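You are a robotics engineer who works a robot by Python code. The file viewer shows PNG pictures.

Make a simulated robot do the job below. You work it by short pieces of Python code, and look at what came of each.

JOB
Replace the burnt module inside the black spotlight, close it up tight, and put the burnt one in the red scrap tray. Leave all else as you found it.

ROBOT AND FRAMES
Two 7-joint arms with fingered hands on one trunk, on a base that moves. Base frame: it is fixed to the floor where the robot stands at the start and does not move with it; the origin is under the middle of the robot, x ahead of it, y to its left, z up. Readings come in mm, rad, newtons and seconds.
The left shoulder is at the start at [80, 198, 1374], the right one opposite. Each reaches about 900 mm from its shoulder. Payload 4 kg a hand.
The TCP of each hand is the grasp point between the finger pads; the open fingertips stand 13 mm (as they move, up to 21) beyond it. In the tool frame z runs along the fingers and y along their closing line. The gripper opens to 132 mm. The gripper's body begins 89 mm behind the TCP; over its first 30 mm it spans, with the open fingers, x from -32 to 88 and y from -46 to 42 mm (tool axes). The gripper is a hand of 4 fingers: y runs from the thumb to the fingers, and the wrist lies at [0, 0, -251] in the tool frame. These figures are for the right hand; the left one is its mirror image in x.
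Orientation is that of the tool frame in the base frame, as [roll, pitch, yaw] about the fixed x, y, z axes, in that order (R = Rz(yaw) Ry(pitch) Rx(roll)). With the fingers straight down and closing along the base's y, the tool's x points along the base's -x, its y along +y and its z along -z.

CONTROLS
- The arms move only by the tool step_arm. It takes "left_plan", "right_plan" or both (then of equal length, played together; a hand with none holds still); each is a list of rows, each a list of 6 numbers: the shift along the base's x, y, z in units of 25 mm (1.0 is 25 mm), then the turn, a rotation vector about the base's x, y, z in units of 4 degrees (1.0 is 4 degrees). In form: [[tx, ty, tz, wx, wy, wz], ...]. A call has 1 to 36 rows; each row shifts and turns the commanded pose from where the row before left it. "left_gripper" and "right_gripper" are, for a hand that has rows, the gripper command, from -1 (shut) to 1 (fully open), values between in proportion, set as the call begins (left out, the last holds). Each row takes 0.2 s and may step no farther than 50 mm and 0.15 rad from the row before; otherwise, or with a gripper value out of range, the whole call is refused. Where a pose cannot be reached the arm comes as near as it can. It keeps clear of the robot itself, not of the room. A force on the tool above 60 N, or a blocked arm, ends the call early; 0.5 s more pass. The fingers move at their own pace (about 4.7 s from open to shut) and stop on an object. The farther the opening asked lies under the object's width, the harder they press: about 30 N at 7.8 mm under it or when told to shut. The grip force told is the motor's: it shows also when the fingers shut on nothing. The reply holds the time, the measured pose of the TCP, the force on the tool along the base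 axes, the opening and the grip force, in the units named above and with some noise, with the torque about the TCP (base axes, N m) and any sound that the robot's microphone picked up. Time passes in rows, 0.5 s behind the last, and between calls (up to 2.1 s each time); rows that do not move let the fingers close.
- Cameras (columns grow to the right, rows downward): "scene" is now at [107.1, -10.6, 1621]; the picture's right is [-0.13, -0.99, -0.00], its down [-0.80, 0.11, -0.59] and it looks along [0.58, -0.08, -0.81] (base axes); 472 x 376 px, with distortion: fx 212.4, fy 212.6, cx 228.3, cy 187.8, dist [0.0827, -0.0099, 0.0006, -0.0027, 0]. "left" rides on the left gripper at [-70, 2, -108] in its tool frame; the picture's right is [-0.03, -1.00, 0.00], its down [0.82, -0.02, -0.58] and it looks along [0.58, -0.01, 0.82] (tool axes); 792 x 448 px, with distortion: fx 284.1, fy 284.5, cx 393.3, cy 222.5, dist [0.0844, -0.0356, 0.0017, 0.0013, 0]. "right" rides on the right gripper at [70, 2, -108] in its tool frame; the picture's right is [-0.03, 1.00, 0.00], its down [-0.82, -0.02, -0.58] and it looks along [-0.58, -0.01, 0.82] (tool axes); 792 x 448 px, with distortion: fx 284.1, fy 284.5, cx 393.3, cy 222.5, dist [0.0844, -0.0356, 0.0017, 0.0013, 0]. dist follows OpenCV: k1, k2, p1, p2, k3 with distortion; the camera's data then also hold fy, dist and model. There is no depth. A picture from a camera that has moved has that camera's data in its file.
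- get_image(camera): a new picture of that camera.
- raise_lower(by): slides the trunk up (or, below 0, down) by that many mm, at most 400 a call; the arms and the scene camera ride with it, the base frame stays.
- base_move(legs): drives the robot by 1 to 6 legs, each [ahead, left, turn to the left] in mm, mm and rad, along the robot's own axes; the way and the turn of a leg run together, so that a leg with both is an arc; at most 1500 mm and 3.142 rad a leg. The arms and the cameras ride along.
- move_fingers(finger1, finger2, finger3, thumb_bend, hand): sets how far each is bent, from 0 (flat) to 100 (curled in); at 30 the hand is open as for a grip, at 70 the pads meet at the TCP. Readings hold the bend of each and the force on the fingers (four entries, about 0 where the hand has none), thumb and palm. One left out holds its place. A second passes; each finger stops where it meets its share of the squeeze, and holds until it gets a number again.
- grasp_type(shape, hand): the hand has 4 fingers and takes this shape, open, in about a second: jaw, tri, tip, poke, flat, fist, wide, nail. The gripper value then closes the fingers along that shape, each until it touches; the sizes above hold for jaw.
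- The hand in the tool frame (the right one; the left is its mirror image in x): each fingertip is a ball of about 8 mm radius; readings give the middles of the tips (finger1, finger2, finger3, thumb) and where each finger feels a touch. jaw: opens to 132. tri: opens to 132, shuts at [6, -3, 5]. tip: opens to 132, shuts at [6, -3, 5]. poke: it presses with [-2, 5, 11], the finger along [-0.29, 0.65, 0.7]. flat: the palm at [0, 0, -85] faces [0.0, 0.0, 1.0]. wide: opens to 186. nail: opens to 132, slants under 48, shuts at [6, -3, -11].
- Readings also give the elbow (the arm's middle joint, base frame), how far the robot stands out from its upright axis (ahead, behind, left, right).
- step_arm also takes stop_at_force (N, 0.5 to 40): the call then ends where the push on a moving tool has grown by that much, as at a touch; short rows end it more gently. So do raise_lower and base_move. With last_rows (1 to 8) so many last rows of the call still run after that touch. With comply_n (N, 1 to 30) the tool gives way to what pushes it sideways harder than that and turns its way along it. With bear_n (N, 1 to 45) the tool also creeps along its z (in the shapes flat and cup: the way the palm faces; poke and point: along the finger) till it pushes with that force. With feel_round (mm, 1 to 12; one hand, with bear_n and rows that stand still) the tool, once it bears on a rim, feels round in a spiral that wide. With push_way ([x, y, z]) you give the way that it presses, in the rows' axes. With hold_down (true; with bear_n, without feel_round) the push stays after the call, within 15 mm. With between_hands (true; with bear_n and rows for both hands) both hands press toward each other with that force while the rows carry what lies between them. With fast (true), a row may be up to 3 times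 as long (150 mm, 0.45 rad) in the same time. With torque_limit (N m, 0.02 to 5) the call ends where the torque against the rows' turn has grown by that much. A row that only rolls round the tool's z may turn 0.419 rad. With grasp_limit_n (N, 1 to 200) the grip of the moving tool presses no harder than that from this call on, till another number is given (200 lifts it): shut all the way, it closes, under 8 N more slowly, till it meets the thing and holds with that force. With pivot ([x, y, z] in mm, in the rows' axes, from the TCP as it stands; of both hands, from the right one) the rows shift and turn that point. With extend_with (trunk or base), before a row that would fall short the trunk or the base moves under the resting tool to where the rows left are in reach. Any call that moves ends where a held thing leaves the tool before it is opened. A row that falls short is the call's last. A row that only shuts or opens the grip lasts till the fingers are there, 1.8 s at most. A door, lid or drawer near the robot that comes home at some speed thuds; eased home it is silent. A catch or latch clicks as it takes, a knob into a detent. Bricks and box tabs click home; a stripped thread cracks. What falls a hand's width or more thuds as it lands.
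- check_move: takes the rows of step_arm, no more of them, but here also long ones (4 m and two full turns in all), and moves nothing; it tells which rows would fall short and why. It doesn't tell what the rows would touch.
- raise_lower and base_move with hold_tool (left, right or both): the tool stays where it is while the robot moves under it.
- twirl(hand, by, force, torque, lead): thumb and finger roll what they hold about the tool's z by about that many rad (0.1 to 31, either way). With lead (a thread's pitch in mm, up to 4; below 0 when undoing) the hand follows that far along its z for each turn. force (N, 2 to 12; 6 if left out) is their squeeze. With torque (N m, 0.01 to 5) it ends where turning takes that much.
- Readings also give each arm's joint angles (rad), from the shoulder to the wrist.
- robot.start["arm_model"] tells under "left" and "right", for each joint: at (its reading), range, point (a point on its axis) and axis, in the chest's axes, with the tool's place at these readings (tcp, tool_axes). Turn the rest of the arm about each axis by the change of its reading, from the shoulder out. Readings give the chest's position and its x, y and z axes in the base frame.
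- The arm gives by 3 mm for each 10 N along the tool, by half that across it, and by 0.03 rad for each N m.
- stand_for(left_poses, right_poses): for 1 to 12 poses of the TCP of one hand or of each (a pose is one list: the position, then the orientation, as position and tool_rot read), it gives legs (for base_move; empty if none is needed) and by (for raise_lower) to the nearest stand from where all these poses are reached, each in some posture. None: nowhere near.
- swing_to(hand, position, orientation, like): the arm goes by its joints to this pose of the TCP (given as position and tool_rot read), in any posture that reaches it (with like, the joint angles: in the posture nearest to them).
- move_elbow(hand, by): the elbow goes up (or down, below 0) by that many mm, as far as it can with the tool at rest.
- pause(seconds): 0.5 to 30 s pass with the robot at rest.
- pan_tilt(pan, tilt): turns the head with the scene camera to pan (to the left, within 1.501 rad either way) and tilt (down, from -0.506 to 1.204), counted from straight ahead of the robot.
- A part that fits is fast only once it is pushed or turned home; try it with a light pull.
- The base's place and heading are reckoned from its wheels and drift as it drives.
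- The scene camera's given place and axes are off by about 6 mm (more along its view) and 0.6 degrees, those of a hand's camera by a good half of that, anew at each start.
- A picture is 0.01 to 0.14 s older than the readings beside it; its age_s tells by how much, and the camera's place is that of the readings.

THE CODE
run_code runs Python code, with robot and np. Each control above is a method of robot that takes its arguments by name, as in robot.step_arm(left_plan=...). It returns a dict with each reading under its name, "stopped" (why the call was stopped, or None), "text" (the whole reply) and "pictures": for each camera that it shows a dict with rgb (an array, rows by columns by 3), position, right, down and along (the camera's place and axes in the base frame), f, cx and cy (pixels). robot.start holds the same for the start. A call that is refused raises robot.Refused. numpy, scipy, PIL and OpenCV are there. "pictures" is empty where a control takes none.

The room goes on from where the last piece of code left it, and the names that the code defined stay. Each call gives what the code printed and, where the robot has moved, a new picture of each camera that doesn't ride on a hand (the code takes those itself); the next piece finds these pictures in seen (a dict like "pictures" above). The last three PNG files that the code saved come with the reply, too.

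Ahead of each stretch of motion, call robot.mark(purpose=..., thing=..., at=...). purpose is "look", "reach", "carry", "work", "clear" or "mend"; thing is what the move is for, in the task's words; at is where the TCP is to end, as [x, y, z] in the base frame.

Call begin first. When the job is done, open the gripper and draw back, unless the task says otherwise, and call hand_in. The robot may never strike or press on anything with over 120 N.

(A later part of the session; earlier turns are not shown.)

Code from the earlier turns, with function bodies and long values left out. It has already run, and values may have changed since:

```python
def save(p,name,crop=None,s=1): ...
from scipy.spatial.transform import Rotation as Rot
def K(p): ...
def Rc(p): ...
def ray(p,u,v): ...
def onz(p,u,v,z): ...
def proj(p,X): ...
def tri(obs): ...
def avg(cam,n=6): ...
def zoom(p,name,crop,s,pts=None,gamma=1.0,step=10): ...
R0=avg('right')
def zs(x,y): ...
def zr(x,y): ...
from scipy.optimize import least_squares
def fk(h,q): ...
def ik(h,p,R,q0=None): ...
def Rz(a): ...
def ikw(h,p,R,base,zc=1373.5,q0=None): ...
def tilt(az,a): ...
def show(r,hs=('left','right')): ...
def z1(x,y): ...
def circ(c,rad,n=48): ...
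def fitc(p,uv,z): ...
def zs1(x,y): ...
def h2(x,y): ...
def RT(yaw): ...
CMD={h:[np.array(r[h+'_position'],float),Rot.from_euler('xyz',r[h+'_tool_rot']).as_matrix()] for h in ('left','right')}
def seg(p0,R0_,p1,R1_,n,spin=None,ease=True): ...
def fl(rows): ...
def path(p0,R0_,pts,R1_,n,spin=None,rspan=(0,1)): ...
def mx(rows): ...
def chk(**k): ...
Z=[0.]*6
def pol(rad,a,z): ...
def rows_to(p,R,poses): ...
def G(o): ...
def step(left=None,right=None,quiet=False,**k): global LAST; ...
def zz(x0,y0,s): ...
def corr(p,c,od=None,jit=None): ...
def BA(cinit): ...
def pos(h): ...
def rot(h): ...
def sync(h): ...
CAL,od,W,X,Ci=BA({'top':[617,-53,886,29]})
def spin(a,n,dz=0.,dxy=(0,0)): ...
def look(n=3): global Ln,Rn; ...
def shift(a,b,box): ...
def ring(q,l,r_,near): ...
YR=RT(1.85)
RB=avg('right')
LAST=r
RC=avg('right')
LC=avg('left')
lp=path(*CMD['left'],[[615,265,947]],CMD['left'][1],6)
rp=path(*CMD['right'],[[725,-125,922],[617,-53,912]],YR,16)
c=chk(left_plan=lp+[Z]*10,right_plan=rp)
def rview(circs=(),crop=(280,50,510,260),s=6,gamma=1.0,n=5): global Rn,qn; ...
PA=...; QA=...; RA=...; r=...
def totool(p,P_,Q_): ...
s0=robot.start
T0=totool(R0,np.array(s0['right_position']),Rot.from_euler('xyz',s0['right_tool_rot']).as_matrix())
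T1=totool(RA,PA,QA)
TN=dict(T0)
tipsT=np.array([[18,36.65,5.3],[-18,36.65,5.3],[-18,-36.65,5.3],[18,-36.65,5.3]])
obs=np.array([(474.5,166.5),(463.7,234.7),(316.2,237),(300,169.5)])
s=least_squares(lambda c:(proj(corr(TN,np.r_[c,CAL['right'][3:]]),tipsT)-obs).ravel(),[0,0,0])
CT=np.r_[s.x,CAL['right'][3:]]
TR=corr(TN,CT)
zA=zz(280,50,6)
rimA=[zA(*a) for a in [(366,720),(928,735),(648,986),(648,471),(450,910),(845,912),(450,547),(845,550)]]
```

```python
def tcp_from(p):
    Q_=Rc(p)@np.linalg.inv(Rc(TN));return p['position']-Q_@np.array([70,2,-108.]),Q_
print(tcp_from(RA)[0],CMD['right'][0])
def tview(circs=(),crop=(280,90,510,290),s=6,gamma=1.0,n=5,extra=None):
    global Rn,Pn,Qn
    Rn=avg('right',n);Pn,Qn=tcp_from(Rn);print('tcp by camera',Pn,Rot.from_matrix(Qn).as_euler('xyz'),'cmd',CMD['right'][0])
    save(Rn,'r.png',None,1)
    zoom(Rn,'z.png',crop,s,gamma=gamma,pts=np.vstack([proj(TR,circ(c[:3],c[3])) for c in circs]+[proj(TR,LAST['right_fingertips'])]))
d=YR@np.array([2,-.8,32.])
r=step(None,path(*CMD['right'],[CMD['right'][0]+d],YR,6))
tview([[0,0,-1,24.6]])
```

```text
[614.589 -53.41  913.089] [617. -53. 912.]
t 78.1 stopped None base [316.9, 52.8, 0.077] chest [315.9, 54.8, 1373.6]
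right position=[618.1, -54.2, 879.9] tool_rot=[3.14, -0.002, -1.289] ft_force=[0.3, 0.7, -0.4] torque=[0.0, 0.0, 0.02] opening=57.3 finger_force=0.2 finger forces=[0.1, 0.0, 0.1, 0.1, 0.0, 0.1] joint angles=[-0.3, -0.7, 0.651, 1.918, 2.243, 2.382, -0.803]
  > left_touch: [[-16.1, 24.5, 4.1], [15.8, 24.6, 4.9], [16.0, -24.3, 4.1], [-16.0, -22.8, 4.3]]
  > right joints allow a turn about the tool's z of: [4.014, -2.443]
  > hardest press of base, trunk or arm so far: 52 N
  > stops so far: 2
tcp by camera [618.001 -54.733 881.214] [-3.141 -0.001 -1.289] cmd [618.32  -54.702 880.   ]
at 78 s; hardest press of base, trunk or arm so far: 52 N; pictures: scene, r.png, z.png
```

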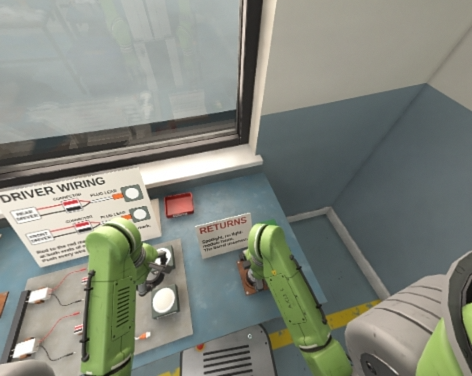

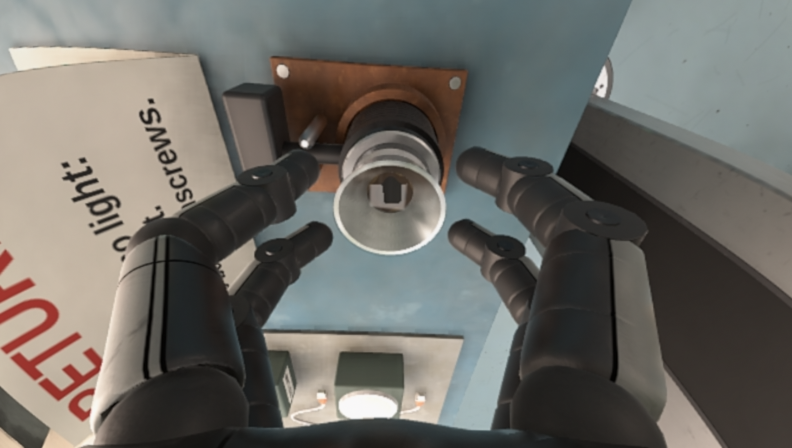

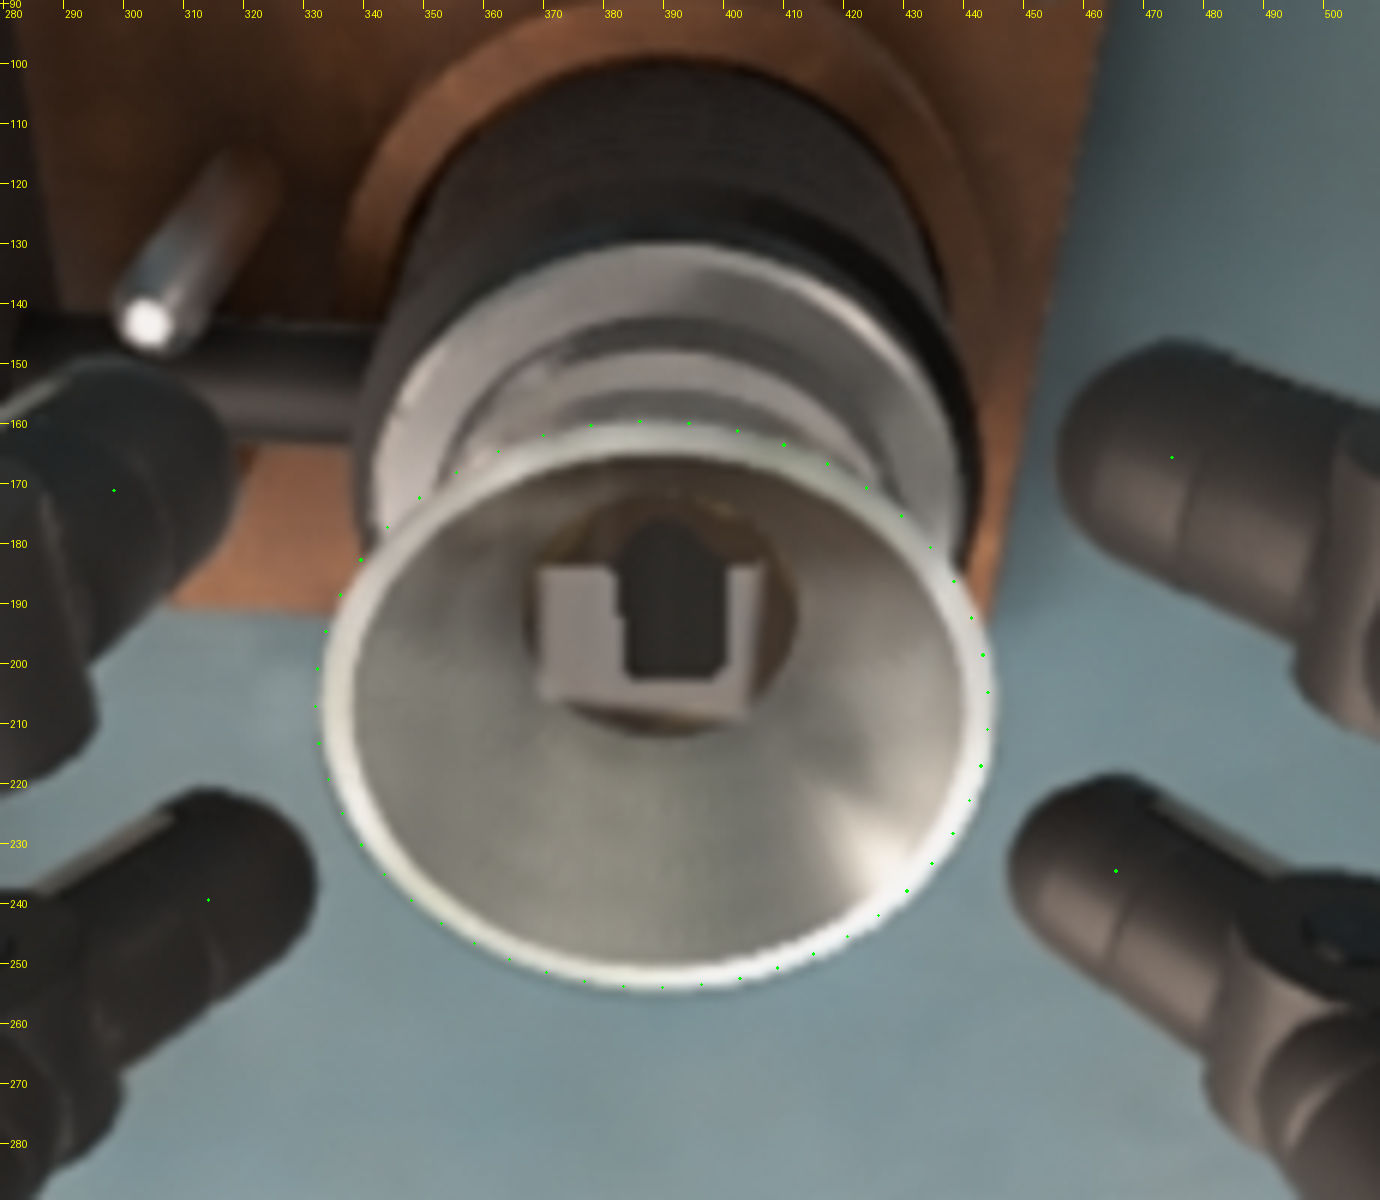

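```python
RR0=Rn;PR0=Pn.copy();CR0=CMD['right'][0].copy()
r=step(None,[Z]*3,right_gripper=-1,grasp_limit_n=8)
print(r['right_fingertips'])
tview([[0,0,-1,24.6]])
```

```text
t 80.6 stopped None base [316.9, 52.8, 0.077] chest [315.8, 54.8, 1373.6]
right position=[617.9, -54.3, 879.9] tool_rot=[3.14, -0.002, -1.289] ft_force=[-0.2, 0.2, 0.0] torque=[0.01, 0.0, 0.01] opening=27.0 finger_force=6.2 finger forces=[4.8, 4.5, 4.6, 0.1, 4.5, 0.0] joint angles=[-0.3, -0.7, 0.651, 1.918, 2.243, 2.382, -0.803]
  > left_mean force: [-0.03, -0.1, -0.47]
  > left_touch: [[-16.2, 23.4, 3.9], [15.7, 25.0, 4.6], [15.9, -23.5, 3.4], [-16.0, -23.2, 3.8]]
  > right_mean force: [0.21, -0.04, -0.05]
  > right_touch: [[14.7, 17.6, 4.4], [-14.2, 18.0, 4.4], [-14.9, -15.8, 2.7], [14.0, -16.4, 1.7]]
  > right joints allow a turn about the tool's z of: [4.014, -2.443]
  > hardest press of base, trunk or arm so far: 52 N
  > stops so far: 2
[[18.0, 21.5, 5.2], [-17.9, 22.8, 4.6], [-17.7, -19.9, 4.7], [18.9, -20.9, 5.2]]
tcp by camera [617.825 -54.847 881.202] [-3.141 -0.001 -1.289] cmd [618.32  -54.702 880.   ]
at 81 s; hardest press of base, trunk or arm so far: 52 N; pictures: scene, r.png, z.png
```

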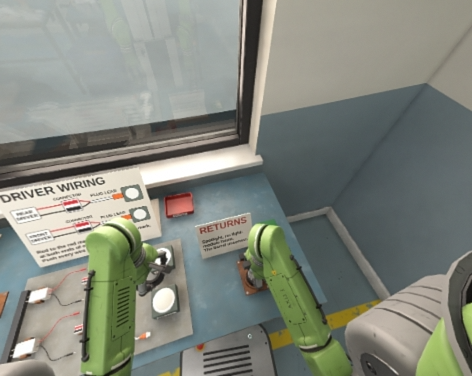

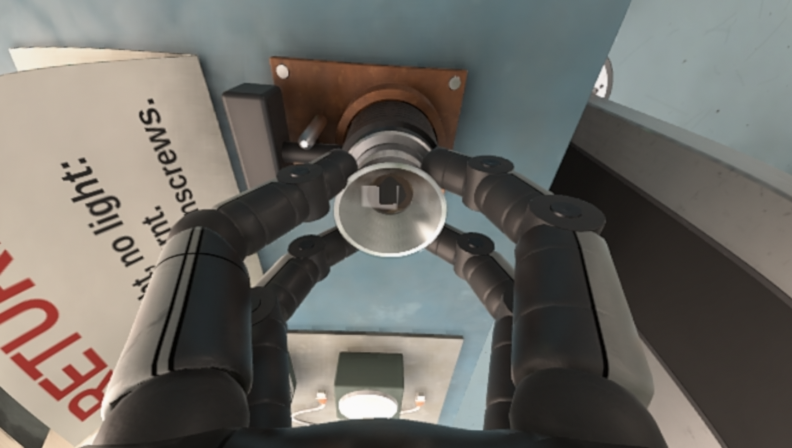

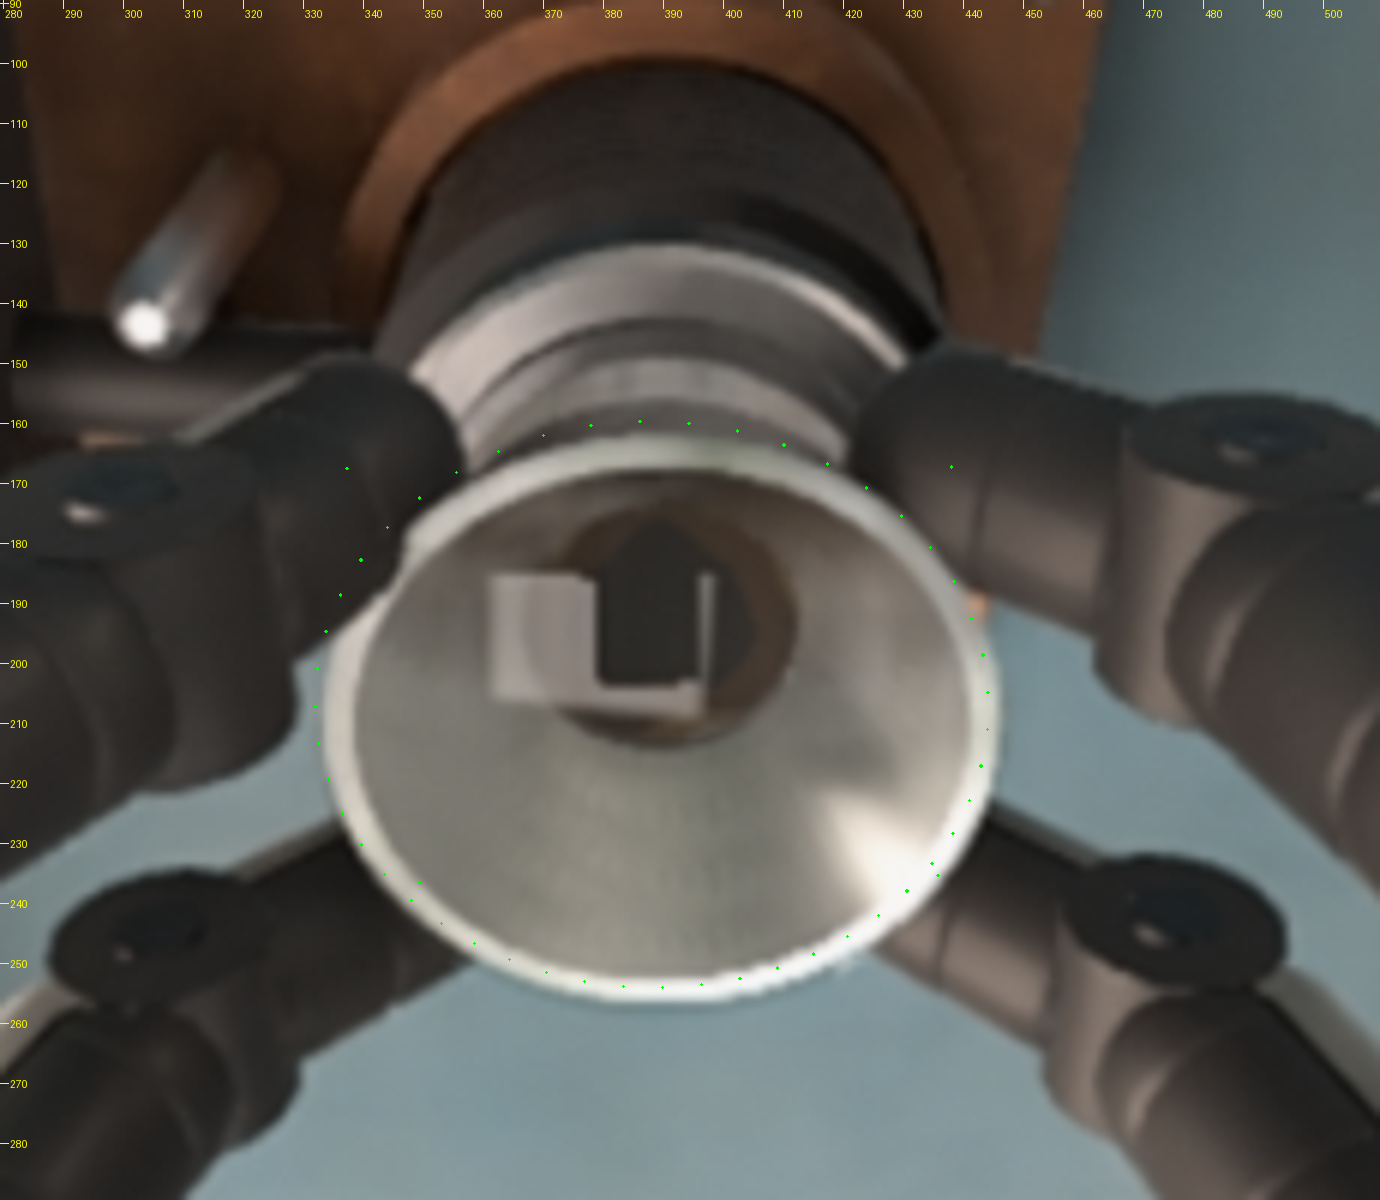

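```python
RR1=Rn
robot.mark(purpose='carry',thing='reflector',at=[600,48,797])
r=step(None,spin(0,5,22)+[Z]*2,stop_at_force=3)
tview([[0,0,-1,24.6]])
save(avg('scene'),'s.png',(170,210,300,330),8)
```

```text
t 82.5 stopped None base [316.9, 52.8, 0.077] chest [315.8, 54.8, 1373.6]
right position=[618.3, -54.3, 901.2] tool_rot=[3.14, -0.002, -1.289] ft_force=[0.7, 0.5, -0.1] torque=[0.01, 0.01, -0.02] opening=27.0 finger_force=5.7 finger forces=[4.7, 4.4, 4.6, 0.1, 4.6, 0.0] joint angles=[-0.302, -0.74, 0.742, 1.922, 2.166, 2.487, -0.88]
  > left_mean force: [-0.14, -0.14, -0.46]
  > left_touch: [[-15.7, 23.5, 3.6], [15.4, 25.3, 5.3], [15.6, -24.6, 4.3], [-15.7, -22.2, 3.5]]
  > right_mean force: [-0.31, -0.01, -0.09]
  > right_touch: [[15.7, 18.4, 4.3], [-14.1, 18.0, 4.1], [-14.9, -15.7, 3.3], [13.6, -16.6, 2.1]]
  > right joints allow a turn about the tool's z of: [4.189, -2.269]
  > hardest press of base, trunk or arm so far: 52 N
  > stops so far: 2
tcp by camera [615.667 -54.739 903.464] [ 3.14  -0.002 -1.289] cmd [618.32  -54.702 902.   ]
at 83 s; hardest press of base, trunk or arm so far: 52 N; pictures: scene, r.png, z.png, s.png
```

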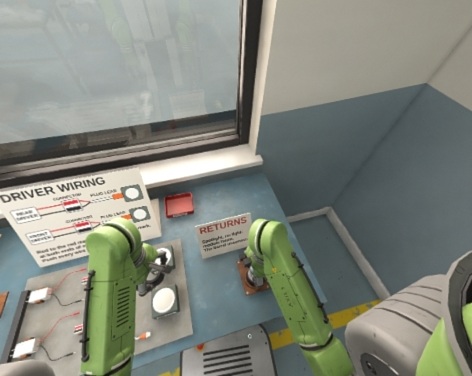

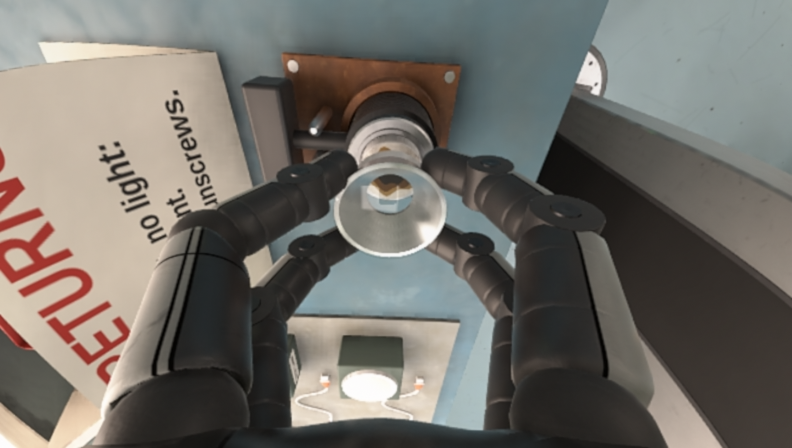

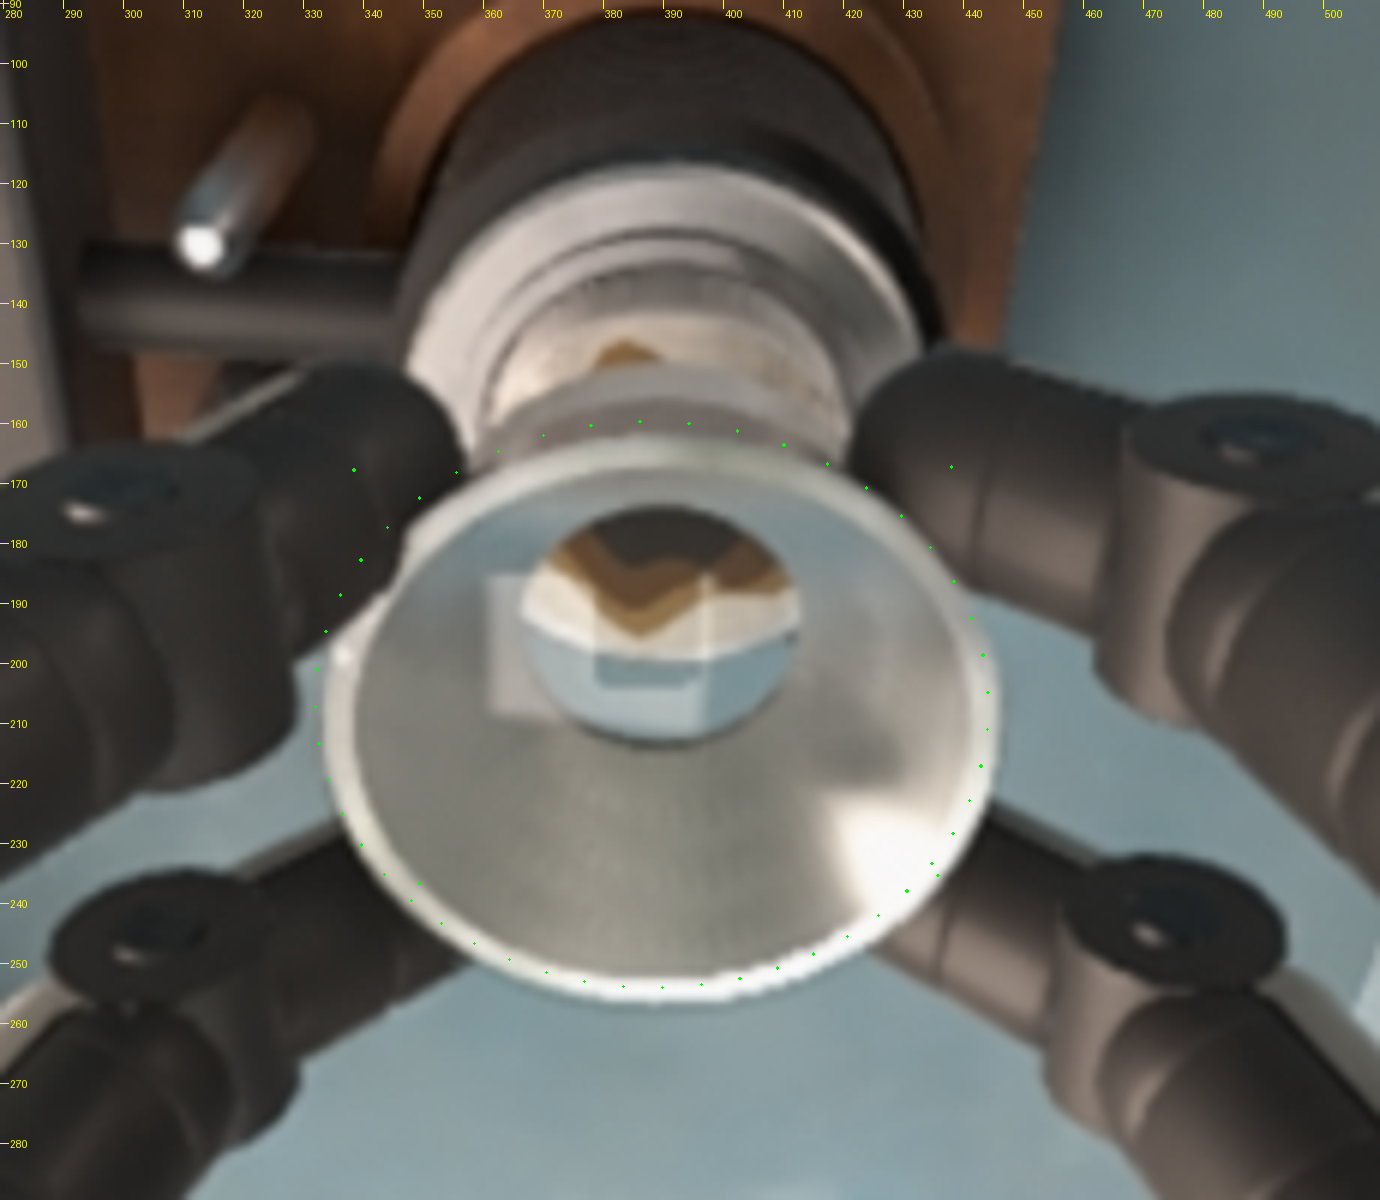

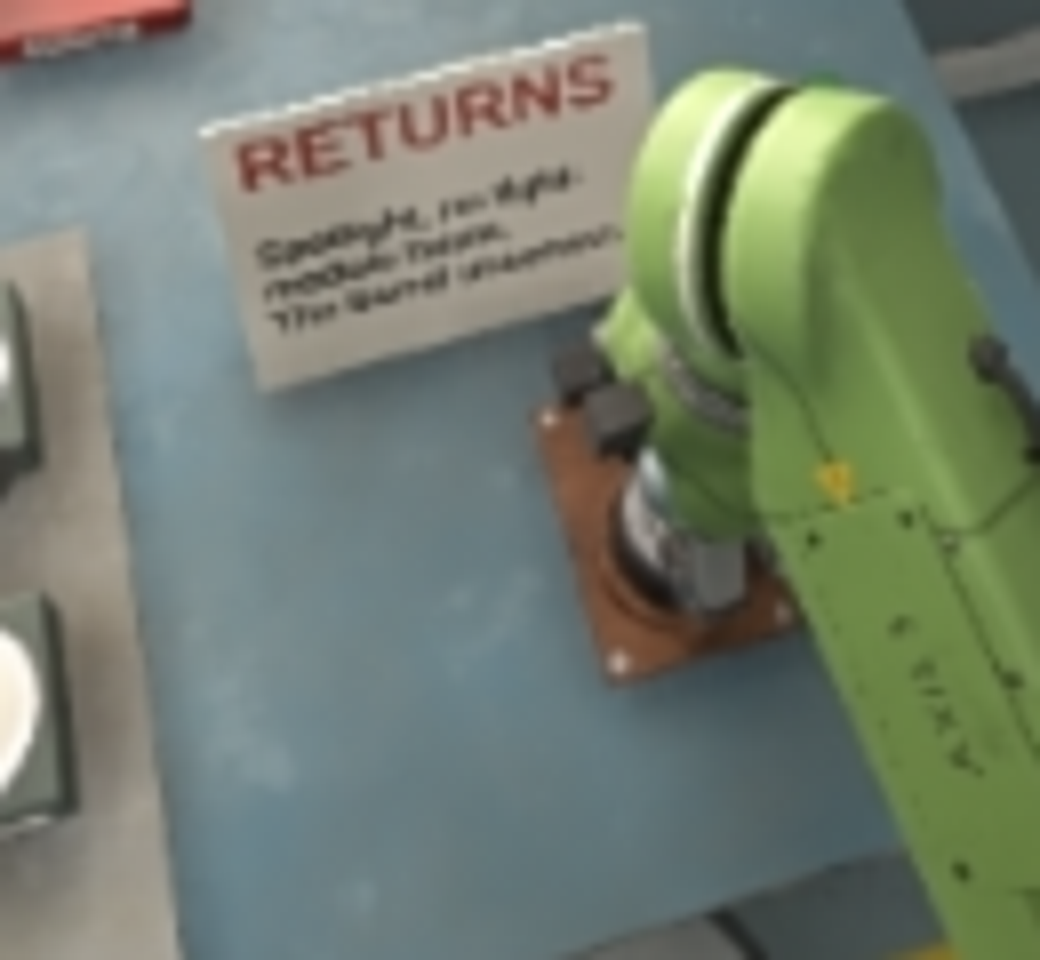

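```python
RR2=Rn;CR2=CMD['right'][0].copy()
SPOT=np.array([600,50.])
rp=path(*CMD['right'],[[607,15,896],[601,46,858],[600,50,812]],YR,12)
c=chk(right_plan=rp+fl(spin(0,1,-18)));print(mx(rp),c)
if c.startswith('every'):
    r=step(None,rp,quiet=True);print(r['stopped'],pos('right'),r['right_joint angles'])
    if not r['stopped']:
        r=step(None,spin(0,12,-17),stop_at_force=2)
    tview([[0,0,-1,24.6]])
```

```text
(np.float64(20.0), np.float64(0.0)) every row is in reach
None [599.5  50.5 811.5] [-0.707, -0.438, 0.4, 1.765, 2.4, 2.14, -0.241]
t 88.0 stopped stopped in row 10 (right hand): the force on the tool changed by as much as was asked; the commanded pose now lies on the row's line, as far along as the tool got base [316.9, 52.8, 0.077] chest [315.9, 55.1, 1373.6]
right position=[599.7, 51.3, 800.3] tool_rot=[3.14, 0.0, -1.289] ft_force=[-0.8, -0.4, 2.6] torque=[0.01, -0.03, -0.02] opening=26.6 finger_force=5.5 finger forces=[5.4, 5.1, 6.1, 0.0, 6.1, 0.0] joint angles=[-0.707, -0.426, 0.372, 1.744, 2.433, 2.086, -0.208]
  > left_touch: [[-16.4, 24.4, 3.8], [15.9, 25.1, 4.5], [15.8, -23.5, 4.2], [-16.5, -22.6, 5.0]]
  > right_touch: [[14.2, 16.8, 2.5], [-14.9, 17.7, 3.3], [-14.8, -17.2, 2.9], [15.0, -17.9, 1.6]]
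  > right joints allow a turn about the tool's z of: [3.142, -2.793]
  > hardest press of base, trunk or arm so far: 52 N
  > stops so far: 2
  > stopped in row 10 (right hand): the force on the tool changed by as much as was asked; the commanded pose now lies on the row's line, as far along as the tool got
tcp by camera [599.396  51.265 800.947] [ 3.142  0.001 -1.288] cmd [599.7  51.3 800.3]
at 88 s; hardest press of base, trunk or arm so far: 52 N; pictures: scene, r.png, z.png
```

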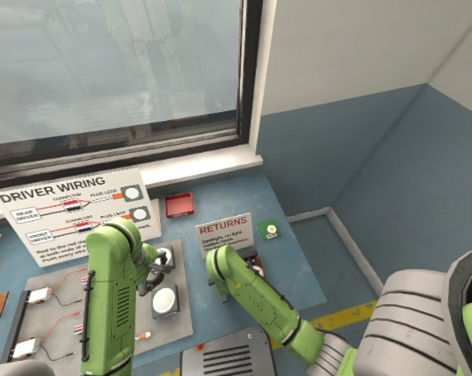

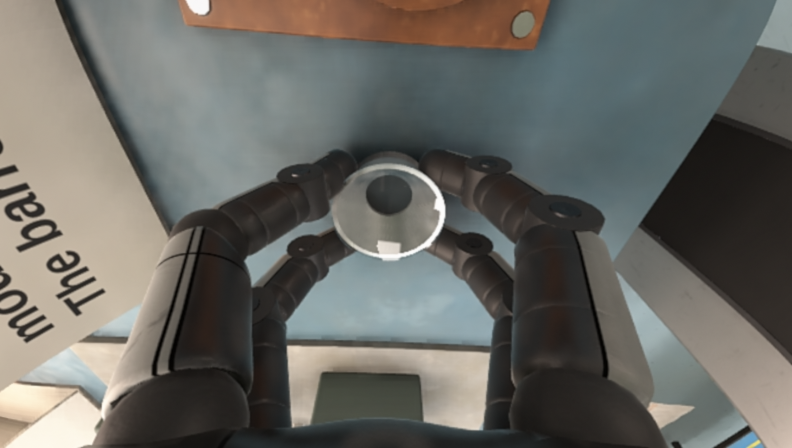

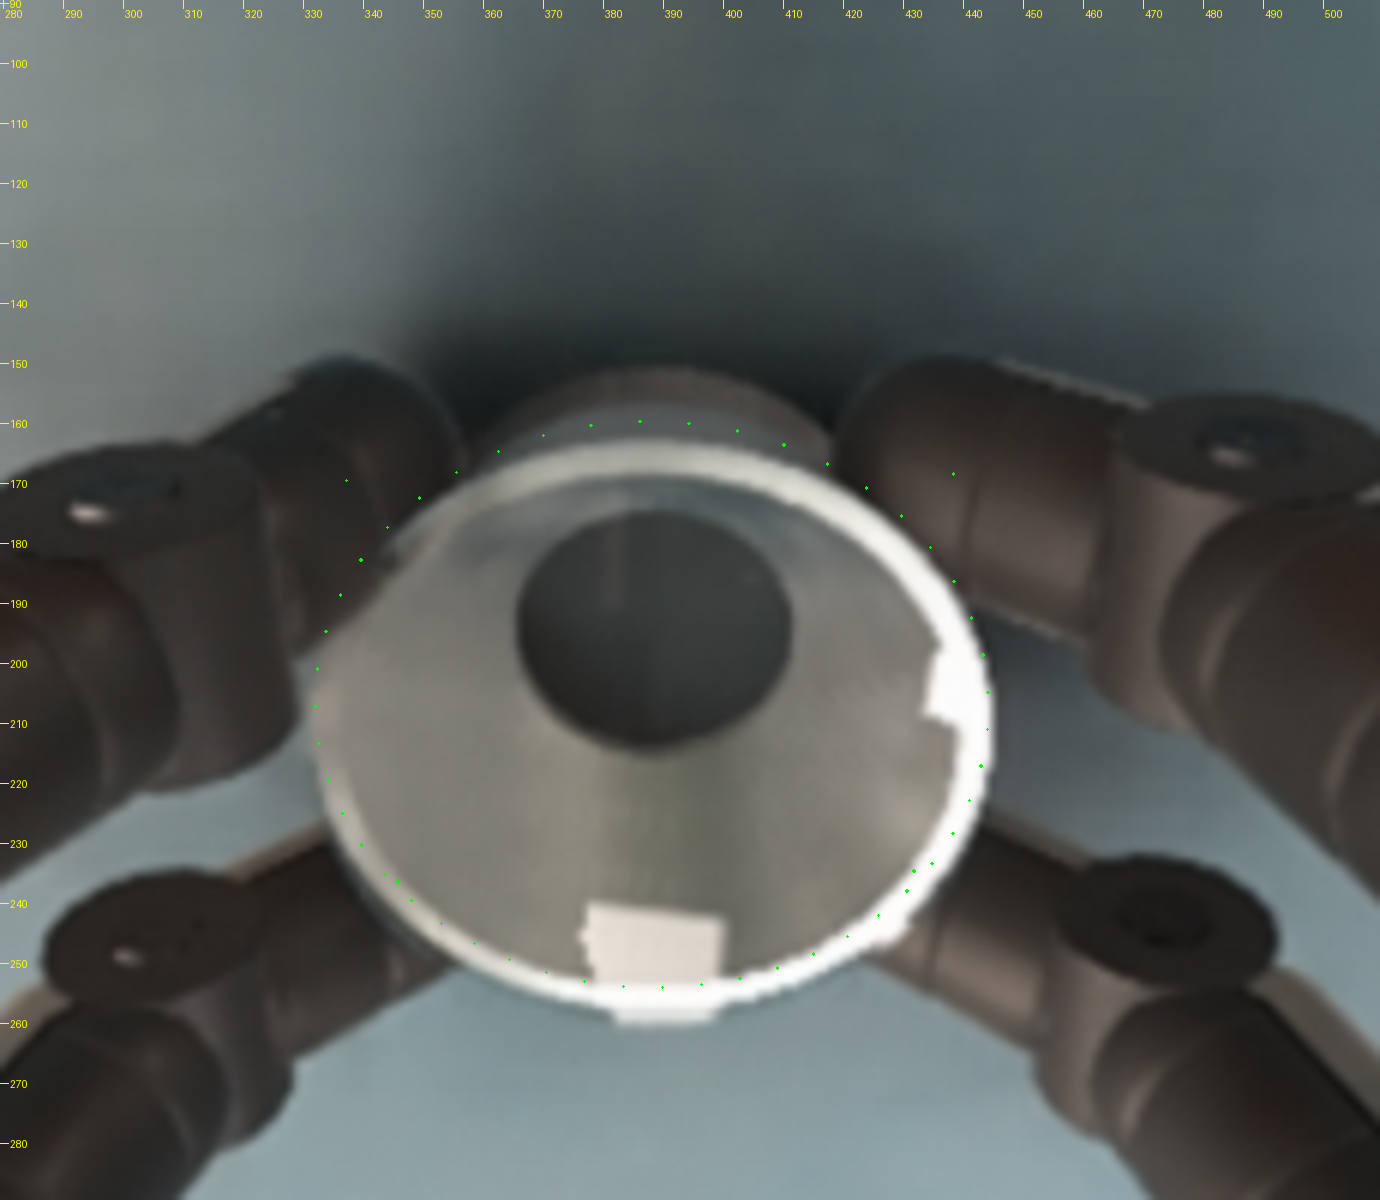

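```python
RS0=Rn;PS0=pos('right')
robot.mark(purpose='clear',thing='reflector',at=[600,51,830])
r=step(None,[Z],right_gripper=G(52),quiet=True);print(r['right_opening'])
RS1=avg('right',4)
robot.mark(purpose='reach',thing='burnt module',at=[618,-54.5,864])
rp=path(*CMD['right'],[[599.8,50.5,835],[602,38,880],[618.3,-54.7,890]],YR,12)
r=step(None,rp)
tview([[0,0,25,18.5]],crop=(280,70,510,270))
```

```text
52.5
t 92.6 stopped None base [316.9, 52.8, 0.077] chest [315.8, 54.8, 1373.6]
right position=[618.1, -55.2, 889.3] tool_rot=[-3.142, 0.002, -1.288] ft_force=[-0.3, -0.7, 0.7] torque=[-0.04, 0.04, -0.02] opening=52.5 finger_force=0.0 finger forces=[0.0, 0.1, 0.0, 0.0, 0.0, 0.0] joint angles=[-0.293, -0.712, 0.677, 1.93, 2.21, 2.431, -0.845]
  > left_touch: [[-16.5, 23.8, 4.9], [15.6, 25.5, 3.8], [16.1, -23.4, 3.6], [-16.0, -23.9, 4.8]]
  > right joints allow a turn about the tool's z of: [4.014, -2.269]
  > hardest press of base, trunk or arm so far: 52 N
  > stops so far: 2
tcp by camera [617.595 -54.774 889.581] [-3.14   0.003 -1.291] cmd [618.3 -54.7 890. ]
at 93 s; hardest press of base, trunk or arm so far: 52 N; pictures: scene, r.png, z.png
```

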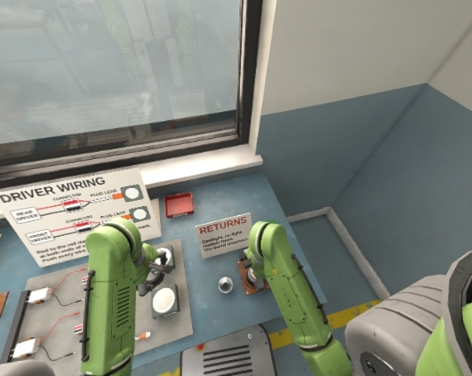

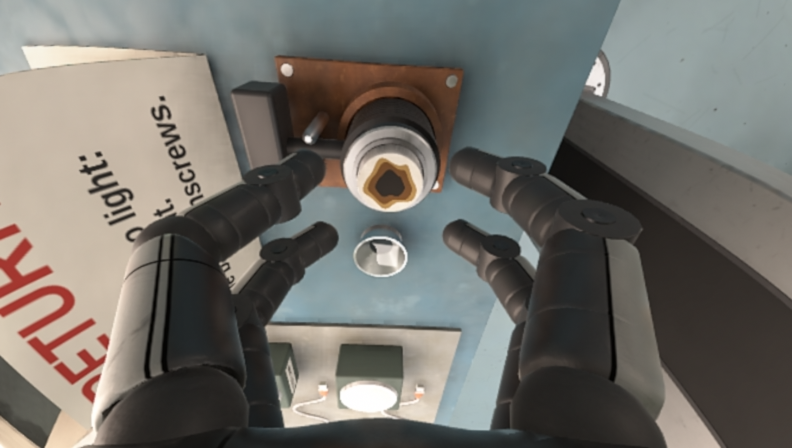

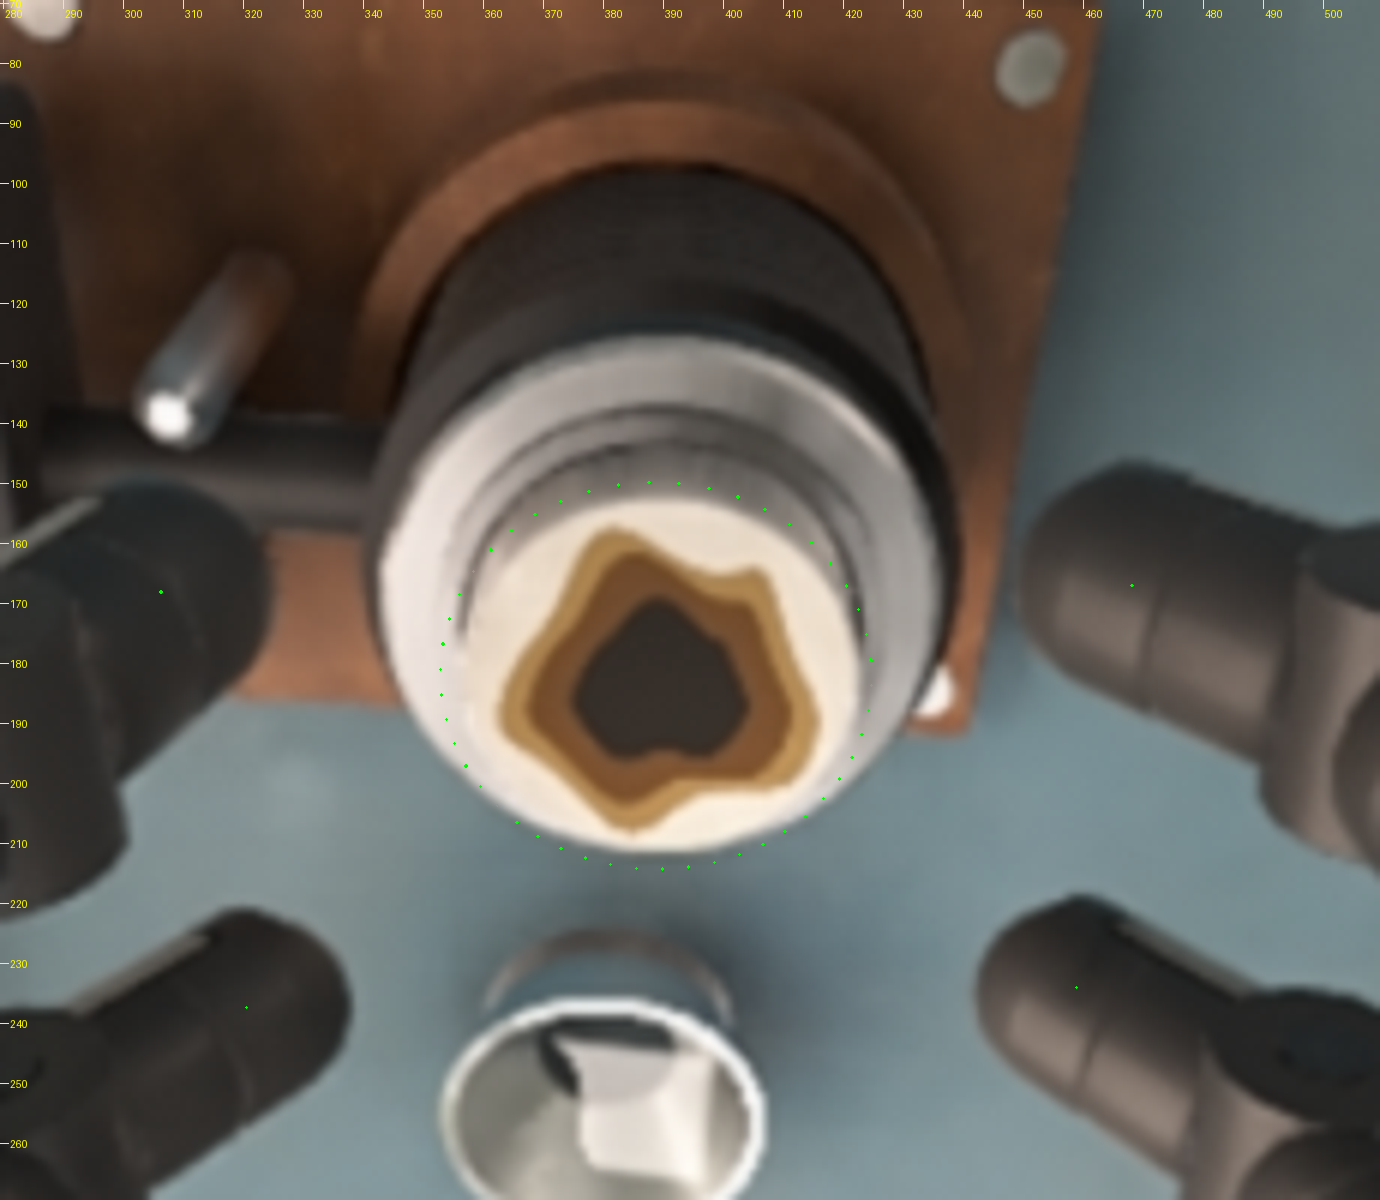

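```python
RM0=Rn;PM0=pos('right');CM0=CMD['right'][0].copy()
zM=zz(280,70,6)
mod=[zM(*a) for a in [(463,675),(860,685),(660,497),(660,853)]]
neck=[zM(*a) for a in [(379,580),(941,590),(662,334),(470,398),(860,402)]]
for z in (23,25,27): print(z,fitc(TR,mod,z))
for z in (39,41,43): print(z,fitc(TR,neck,z))
r=step(None,path(*CMD['right'],[CMD['right'][0]+[0,0,-25]],YR,5),right_gripper=G(36),stop_at_force=4,quiet=True);print(r['stopped'],pos('right'),r['right_ft_force'])
RM1=avg('right',5);PM1=pos('right');CM1=CMD['right'][0].copy()
zoom(RM1,'a.png',(280,90,510,290),5)
if not r['stopped']:
    r=step(None,[Z]*2,right_gripper=-1,grasp_limit_n=10);print(r['right_fingertips'])
tview([[0,0,0,17]])
```

```text
23 (array([1.3, 0.5]), np.float64(16.8), np.float64(0.02))
25 (array([0.3, 0.5]), np.float64(17.0), np.float64(0.02))
27 (array([-0.8,  0.4]), np.float64(17.3), np.float64(0.02))
39 (array([0.2, 0.3]), np.float64(25.9), np.float64(0.21))
41 (array([-0.8,  0.3]), np.float64(26.3), np.float64(0.22))
43 (array([-1.8,  0.2]), np.float64(26.6), np.float64(0.22))
None [618.2 -54.2 865.9] [1.5, -0.5, -0.8]
t 95.9 stopped None base [316.9, 52.8, 0.077] chest [315.6, 54.8, 1373.6]
right position=[618.0, -54.1, 866.0] tool_rot=[3.141, -0.001, -1.294] ft_force=[-0.1, -0.3, 1.6] torque=[-0.01, -0.02, -0.01] opening=19.2 finger_force=10.0 finger forces=[9.4, 6.4, 7.6, 0.0, 5.5, 0.0] joint angles=[-0.298, -0.67, 0.588, 1.916, 2.283, 2.323, -0.757]
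  > left_mean force: [0.02, -0.21, -0.47]
  > left_touch: [[-15.7, 24.2, 4.0], [16.9, 25.4, 5.3], [16.2, -23.6, 3.7], [-15.2, -22.8, 4.6]]
  > right_mean force: [-0.32, -0.26, 1.72]
  > right_touch: [[13.6, 14.8, 13.1], [-14.9, 15.3, 12.1], [-14.2, -16.3, 13.3], [14.1, -12.2, 9.8]]
  > right joints allow a turn about the tool's z of: [3.84, -2.443]
  > hardest press of base, trunk or arm so far: 52 N
  > stops so far: 2
[[17.9, 17.0, 4.7], [-18.8, 17.0, 3.7], [-18.7, -17.1, 5.3], [18.7, -13.9, 4.8]]
tcp by camera [616.349 -55.223 866.45 ] [-3.141 -0.001 -1.296] cmd [618.3 -54.7 865. ]
at 96 s; hardest press of base, trunk or arm so far: 52 N; pictures: scene, a.png, r.png, z.png
```

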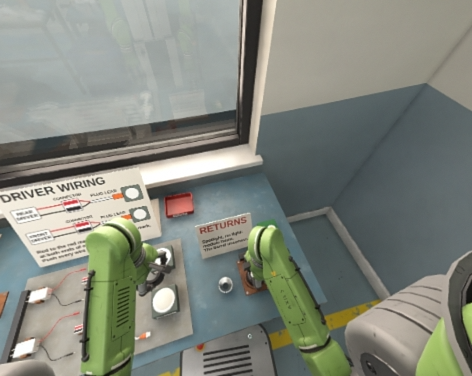

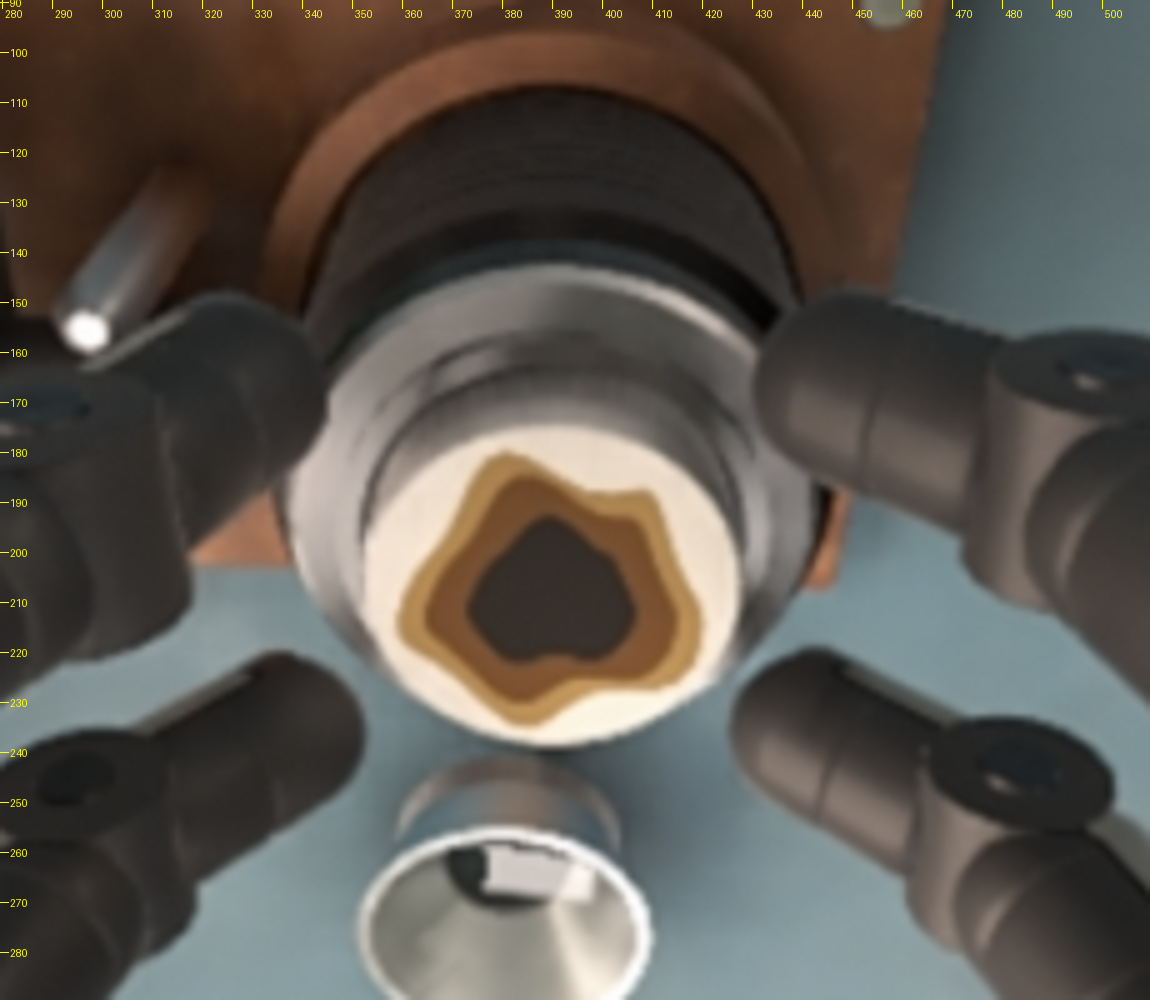

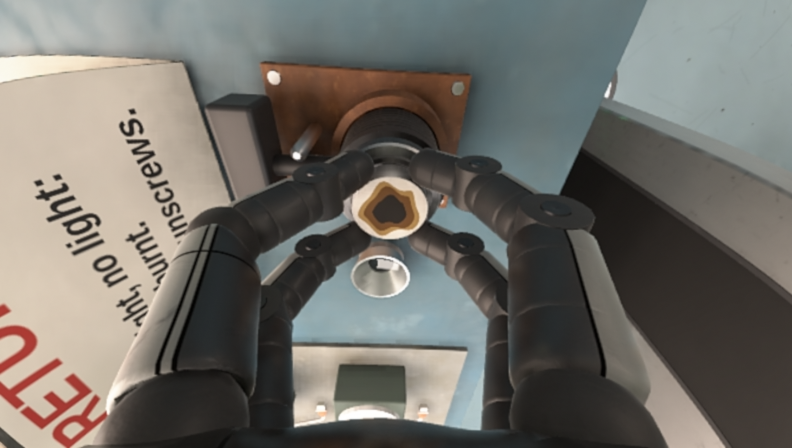

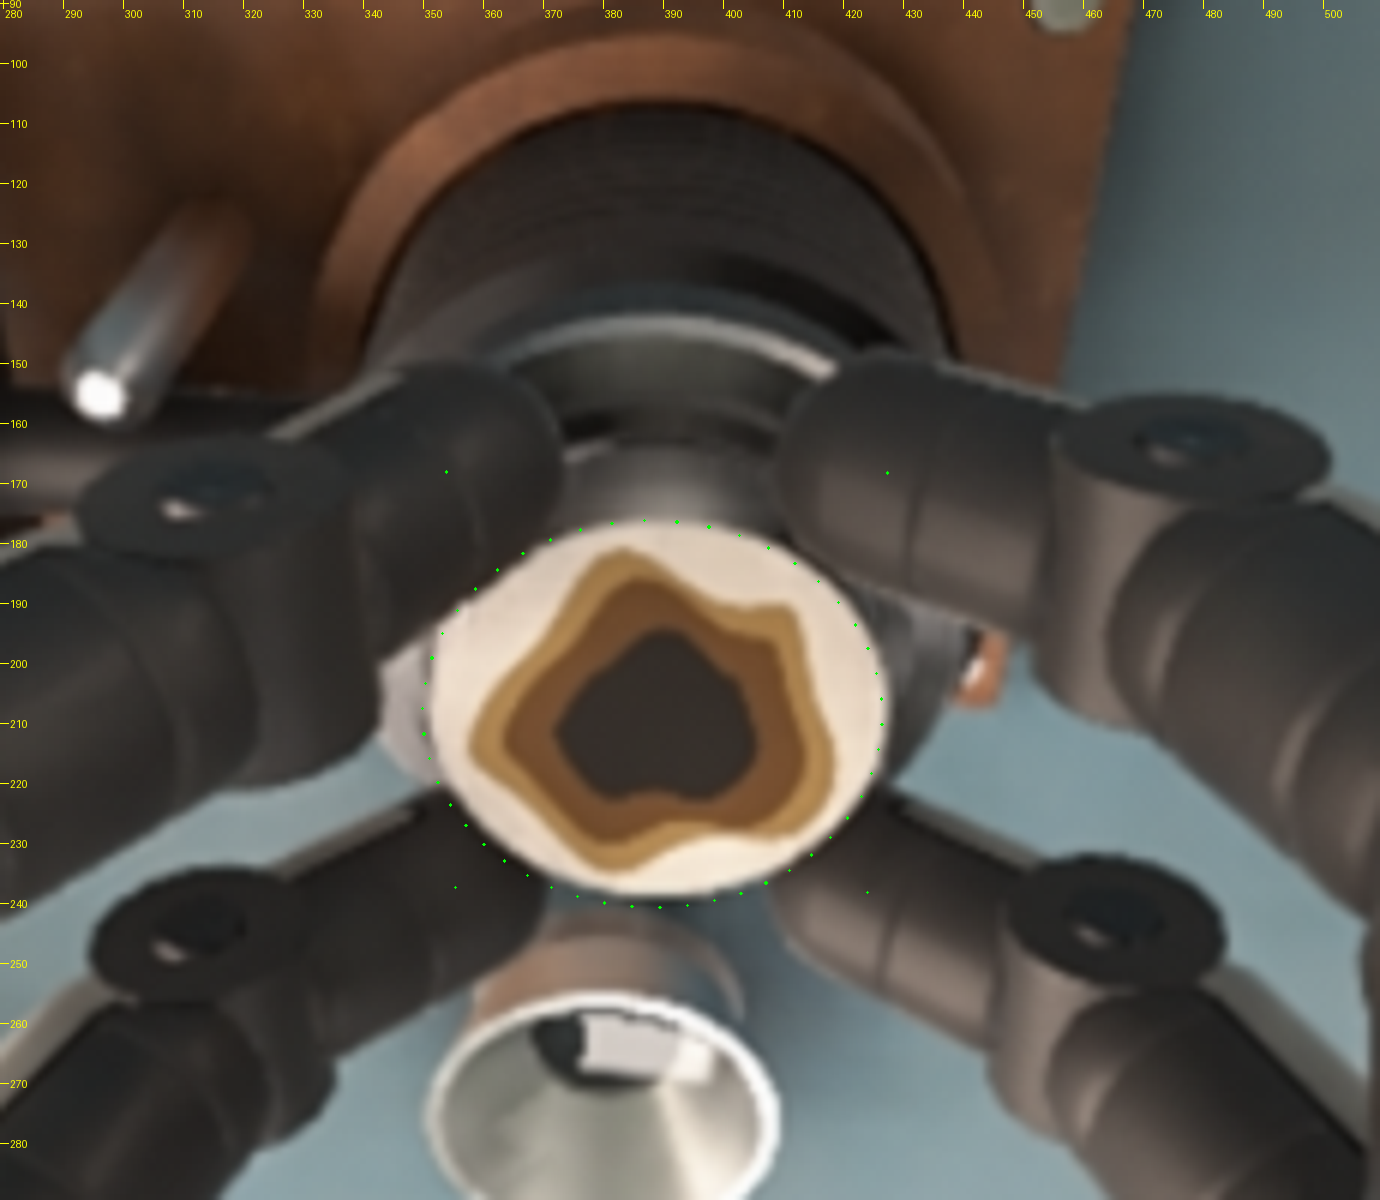

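```python
RM2=Rn
r=step(None,spin(0,2,1.3)+[Z]*3);print(r['right_fingertips'])
tview([[0,0,0,17]])
```

```text
t 97.4 stopped None base [316.9, 52.8, 0.077] chest [315.8, 54.8, 1373.6]
right position=[618.2, -54.2, 866.2] tool_rot=[3.139, -0.001, -1.294] ft_force=[0.1, -0.2, -2.1] torque=[-0.02, 0.0, -0.03] opening=18.5 finger_force=10.0 finger forces=[10.0, 7.7, 8.6, 0.0, 7.3, 0.1] joint angles=[-0.298, -0.67, 0.592, 1.915, 2.281, 2.327, -0.759]
  > left_mean force: [0.03, 0.21, -0.77]
  > left_touch: [[-16.1, 24.3, 4.4], [16.3, 24.9, 6.0], [15.9, -24.7, 4.0], [-16.0, -23.1, 4.5]]
  > right_mean force: [-0.51, -0.2, -1.74]
  > right_touch: [[13.7, 15.5, 12.7], [-13.5, 14.4, 12.8], [-13.9, -15.4, 13.3], [14.4, -13.5, 9.8]]
  > right joints allow a turn about the tool's z of: [3.84, -2.443]
  > hardest press of base, trunk or arm so far: 52 N
  > stops so far: 2
[[18.0, 16.6, 5.6], [-18.8, 17.0, 3.7], [-18.7, -17.1, 5.3], [18.7, -13.9, 4.8]]
tcp by camera [616.603 -55.236 866.662] [ 3.141 -0.    -1.296] cmd [618.3 -54.7 866.3]
at 97 s; hardest press of base, trunk or arm so far: 52 N; pictures: scene, r.png, z.png
```

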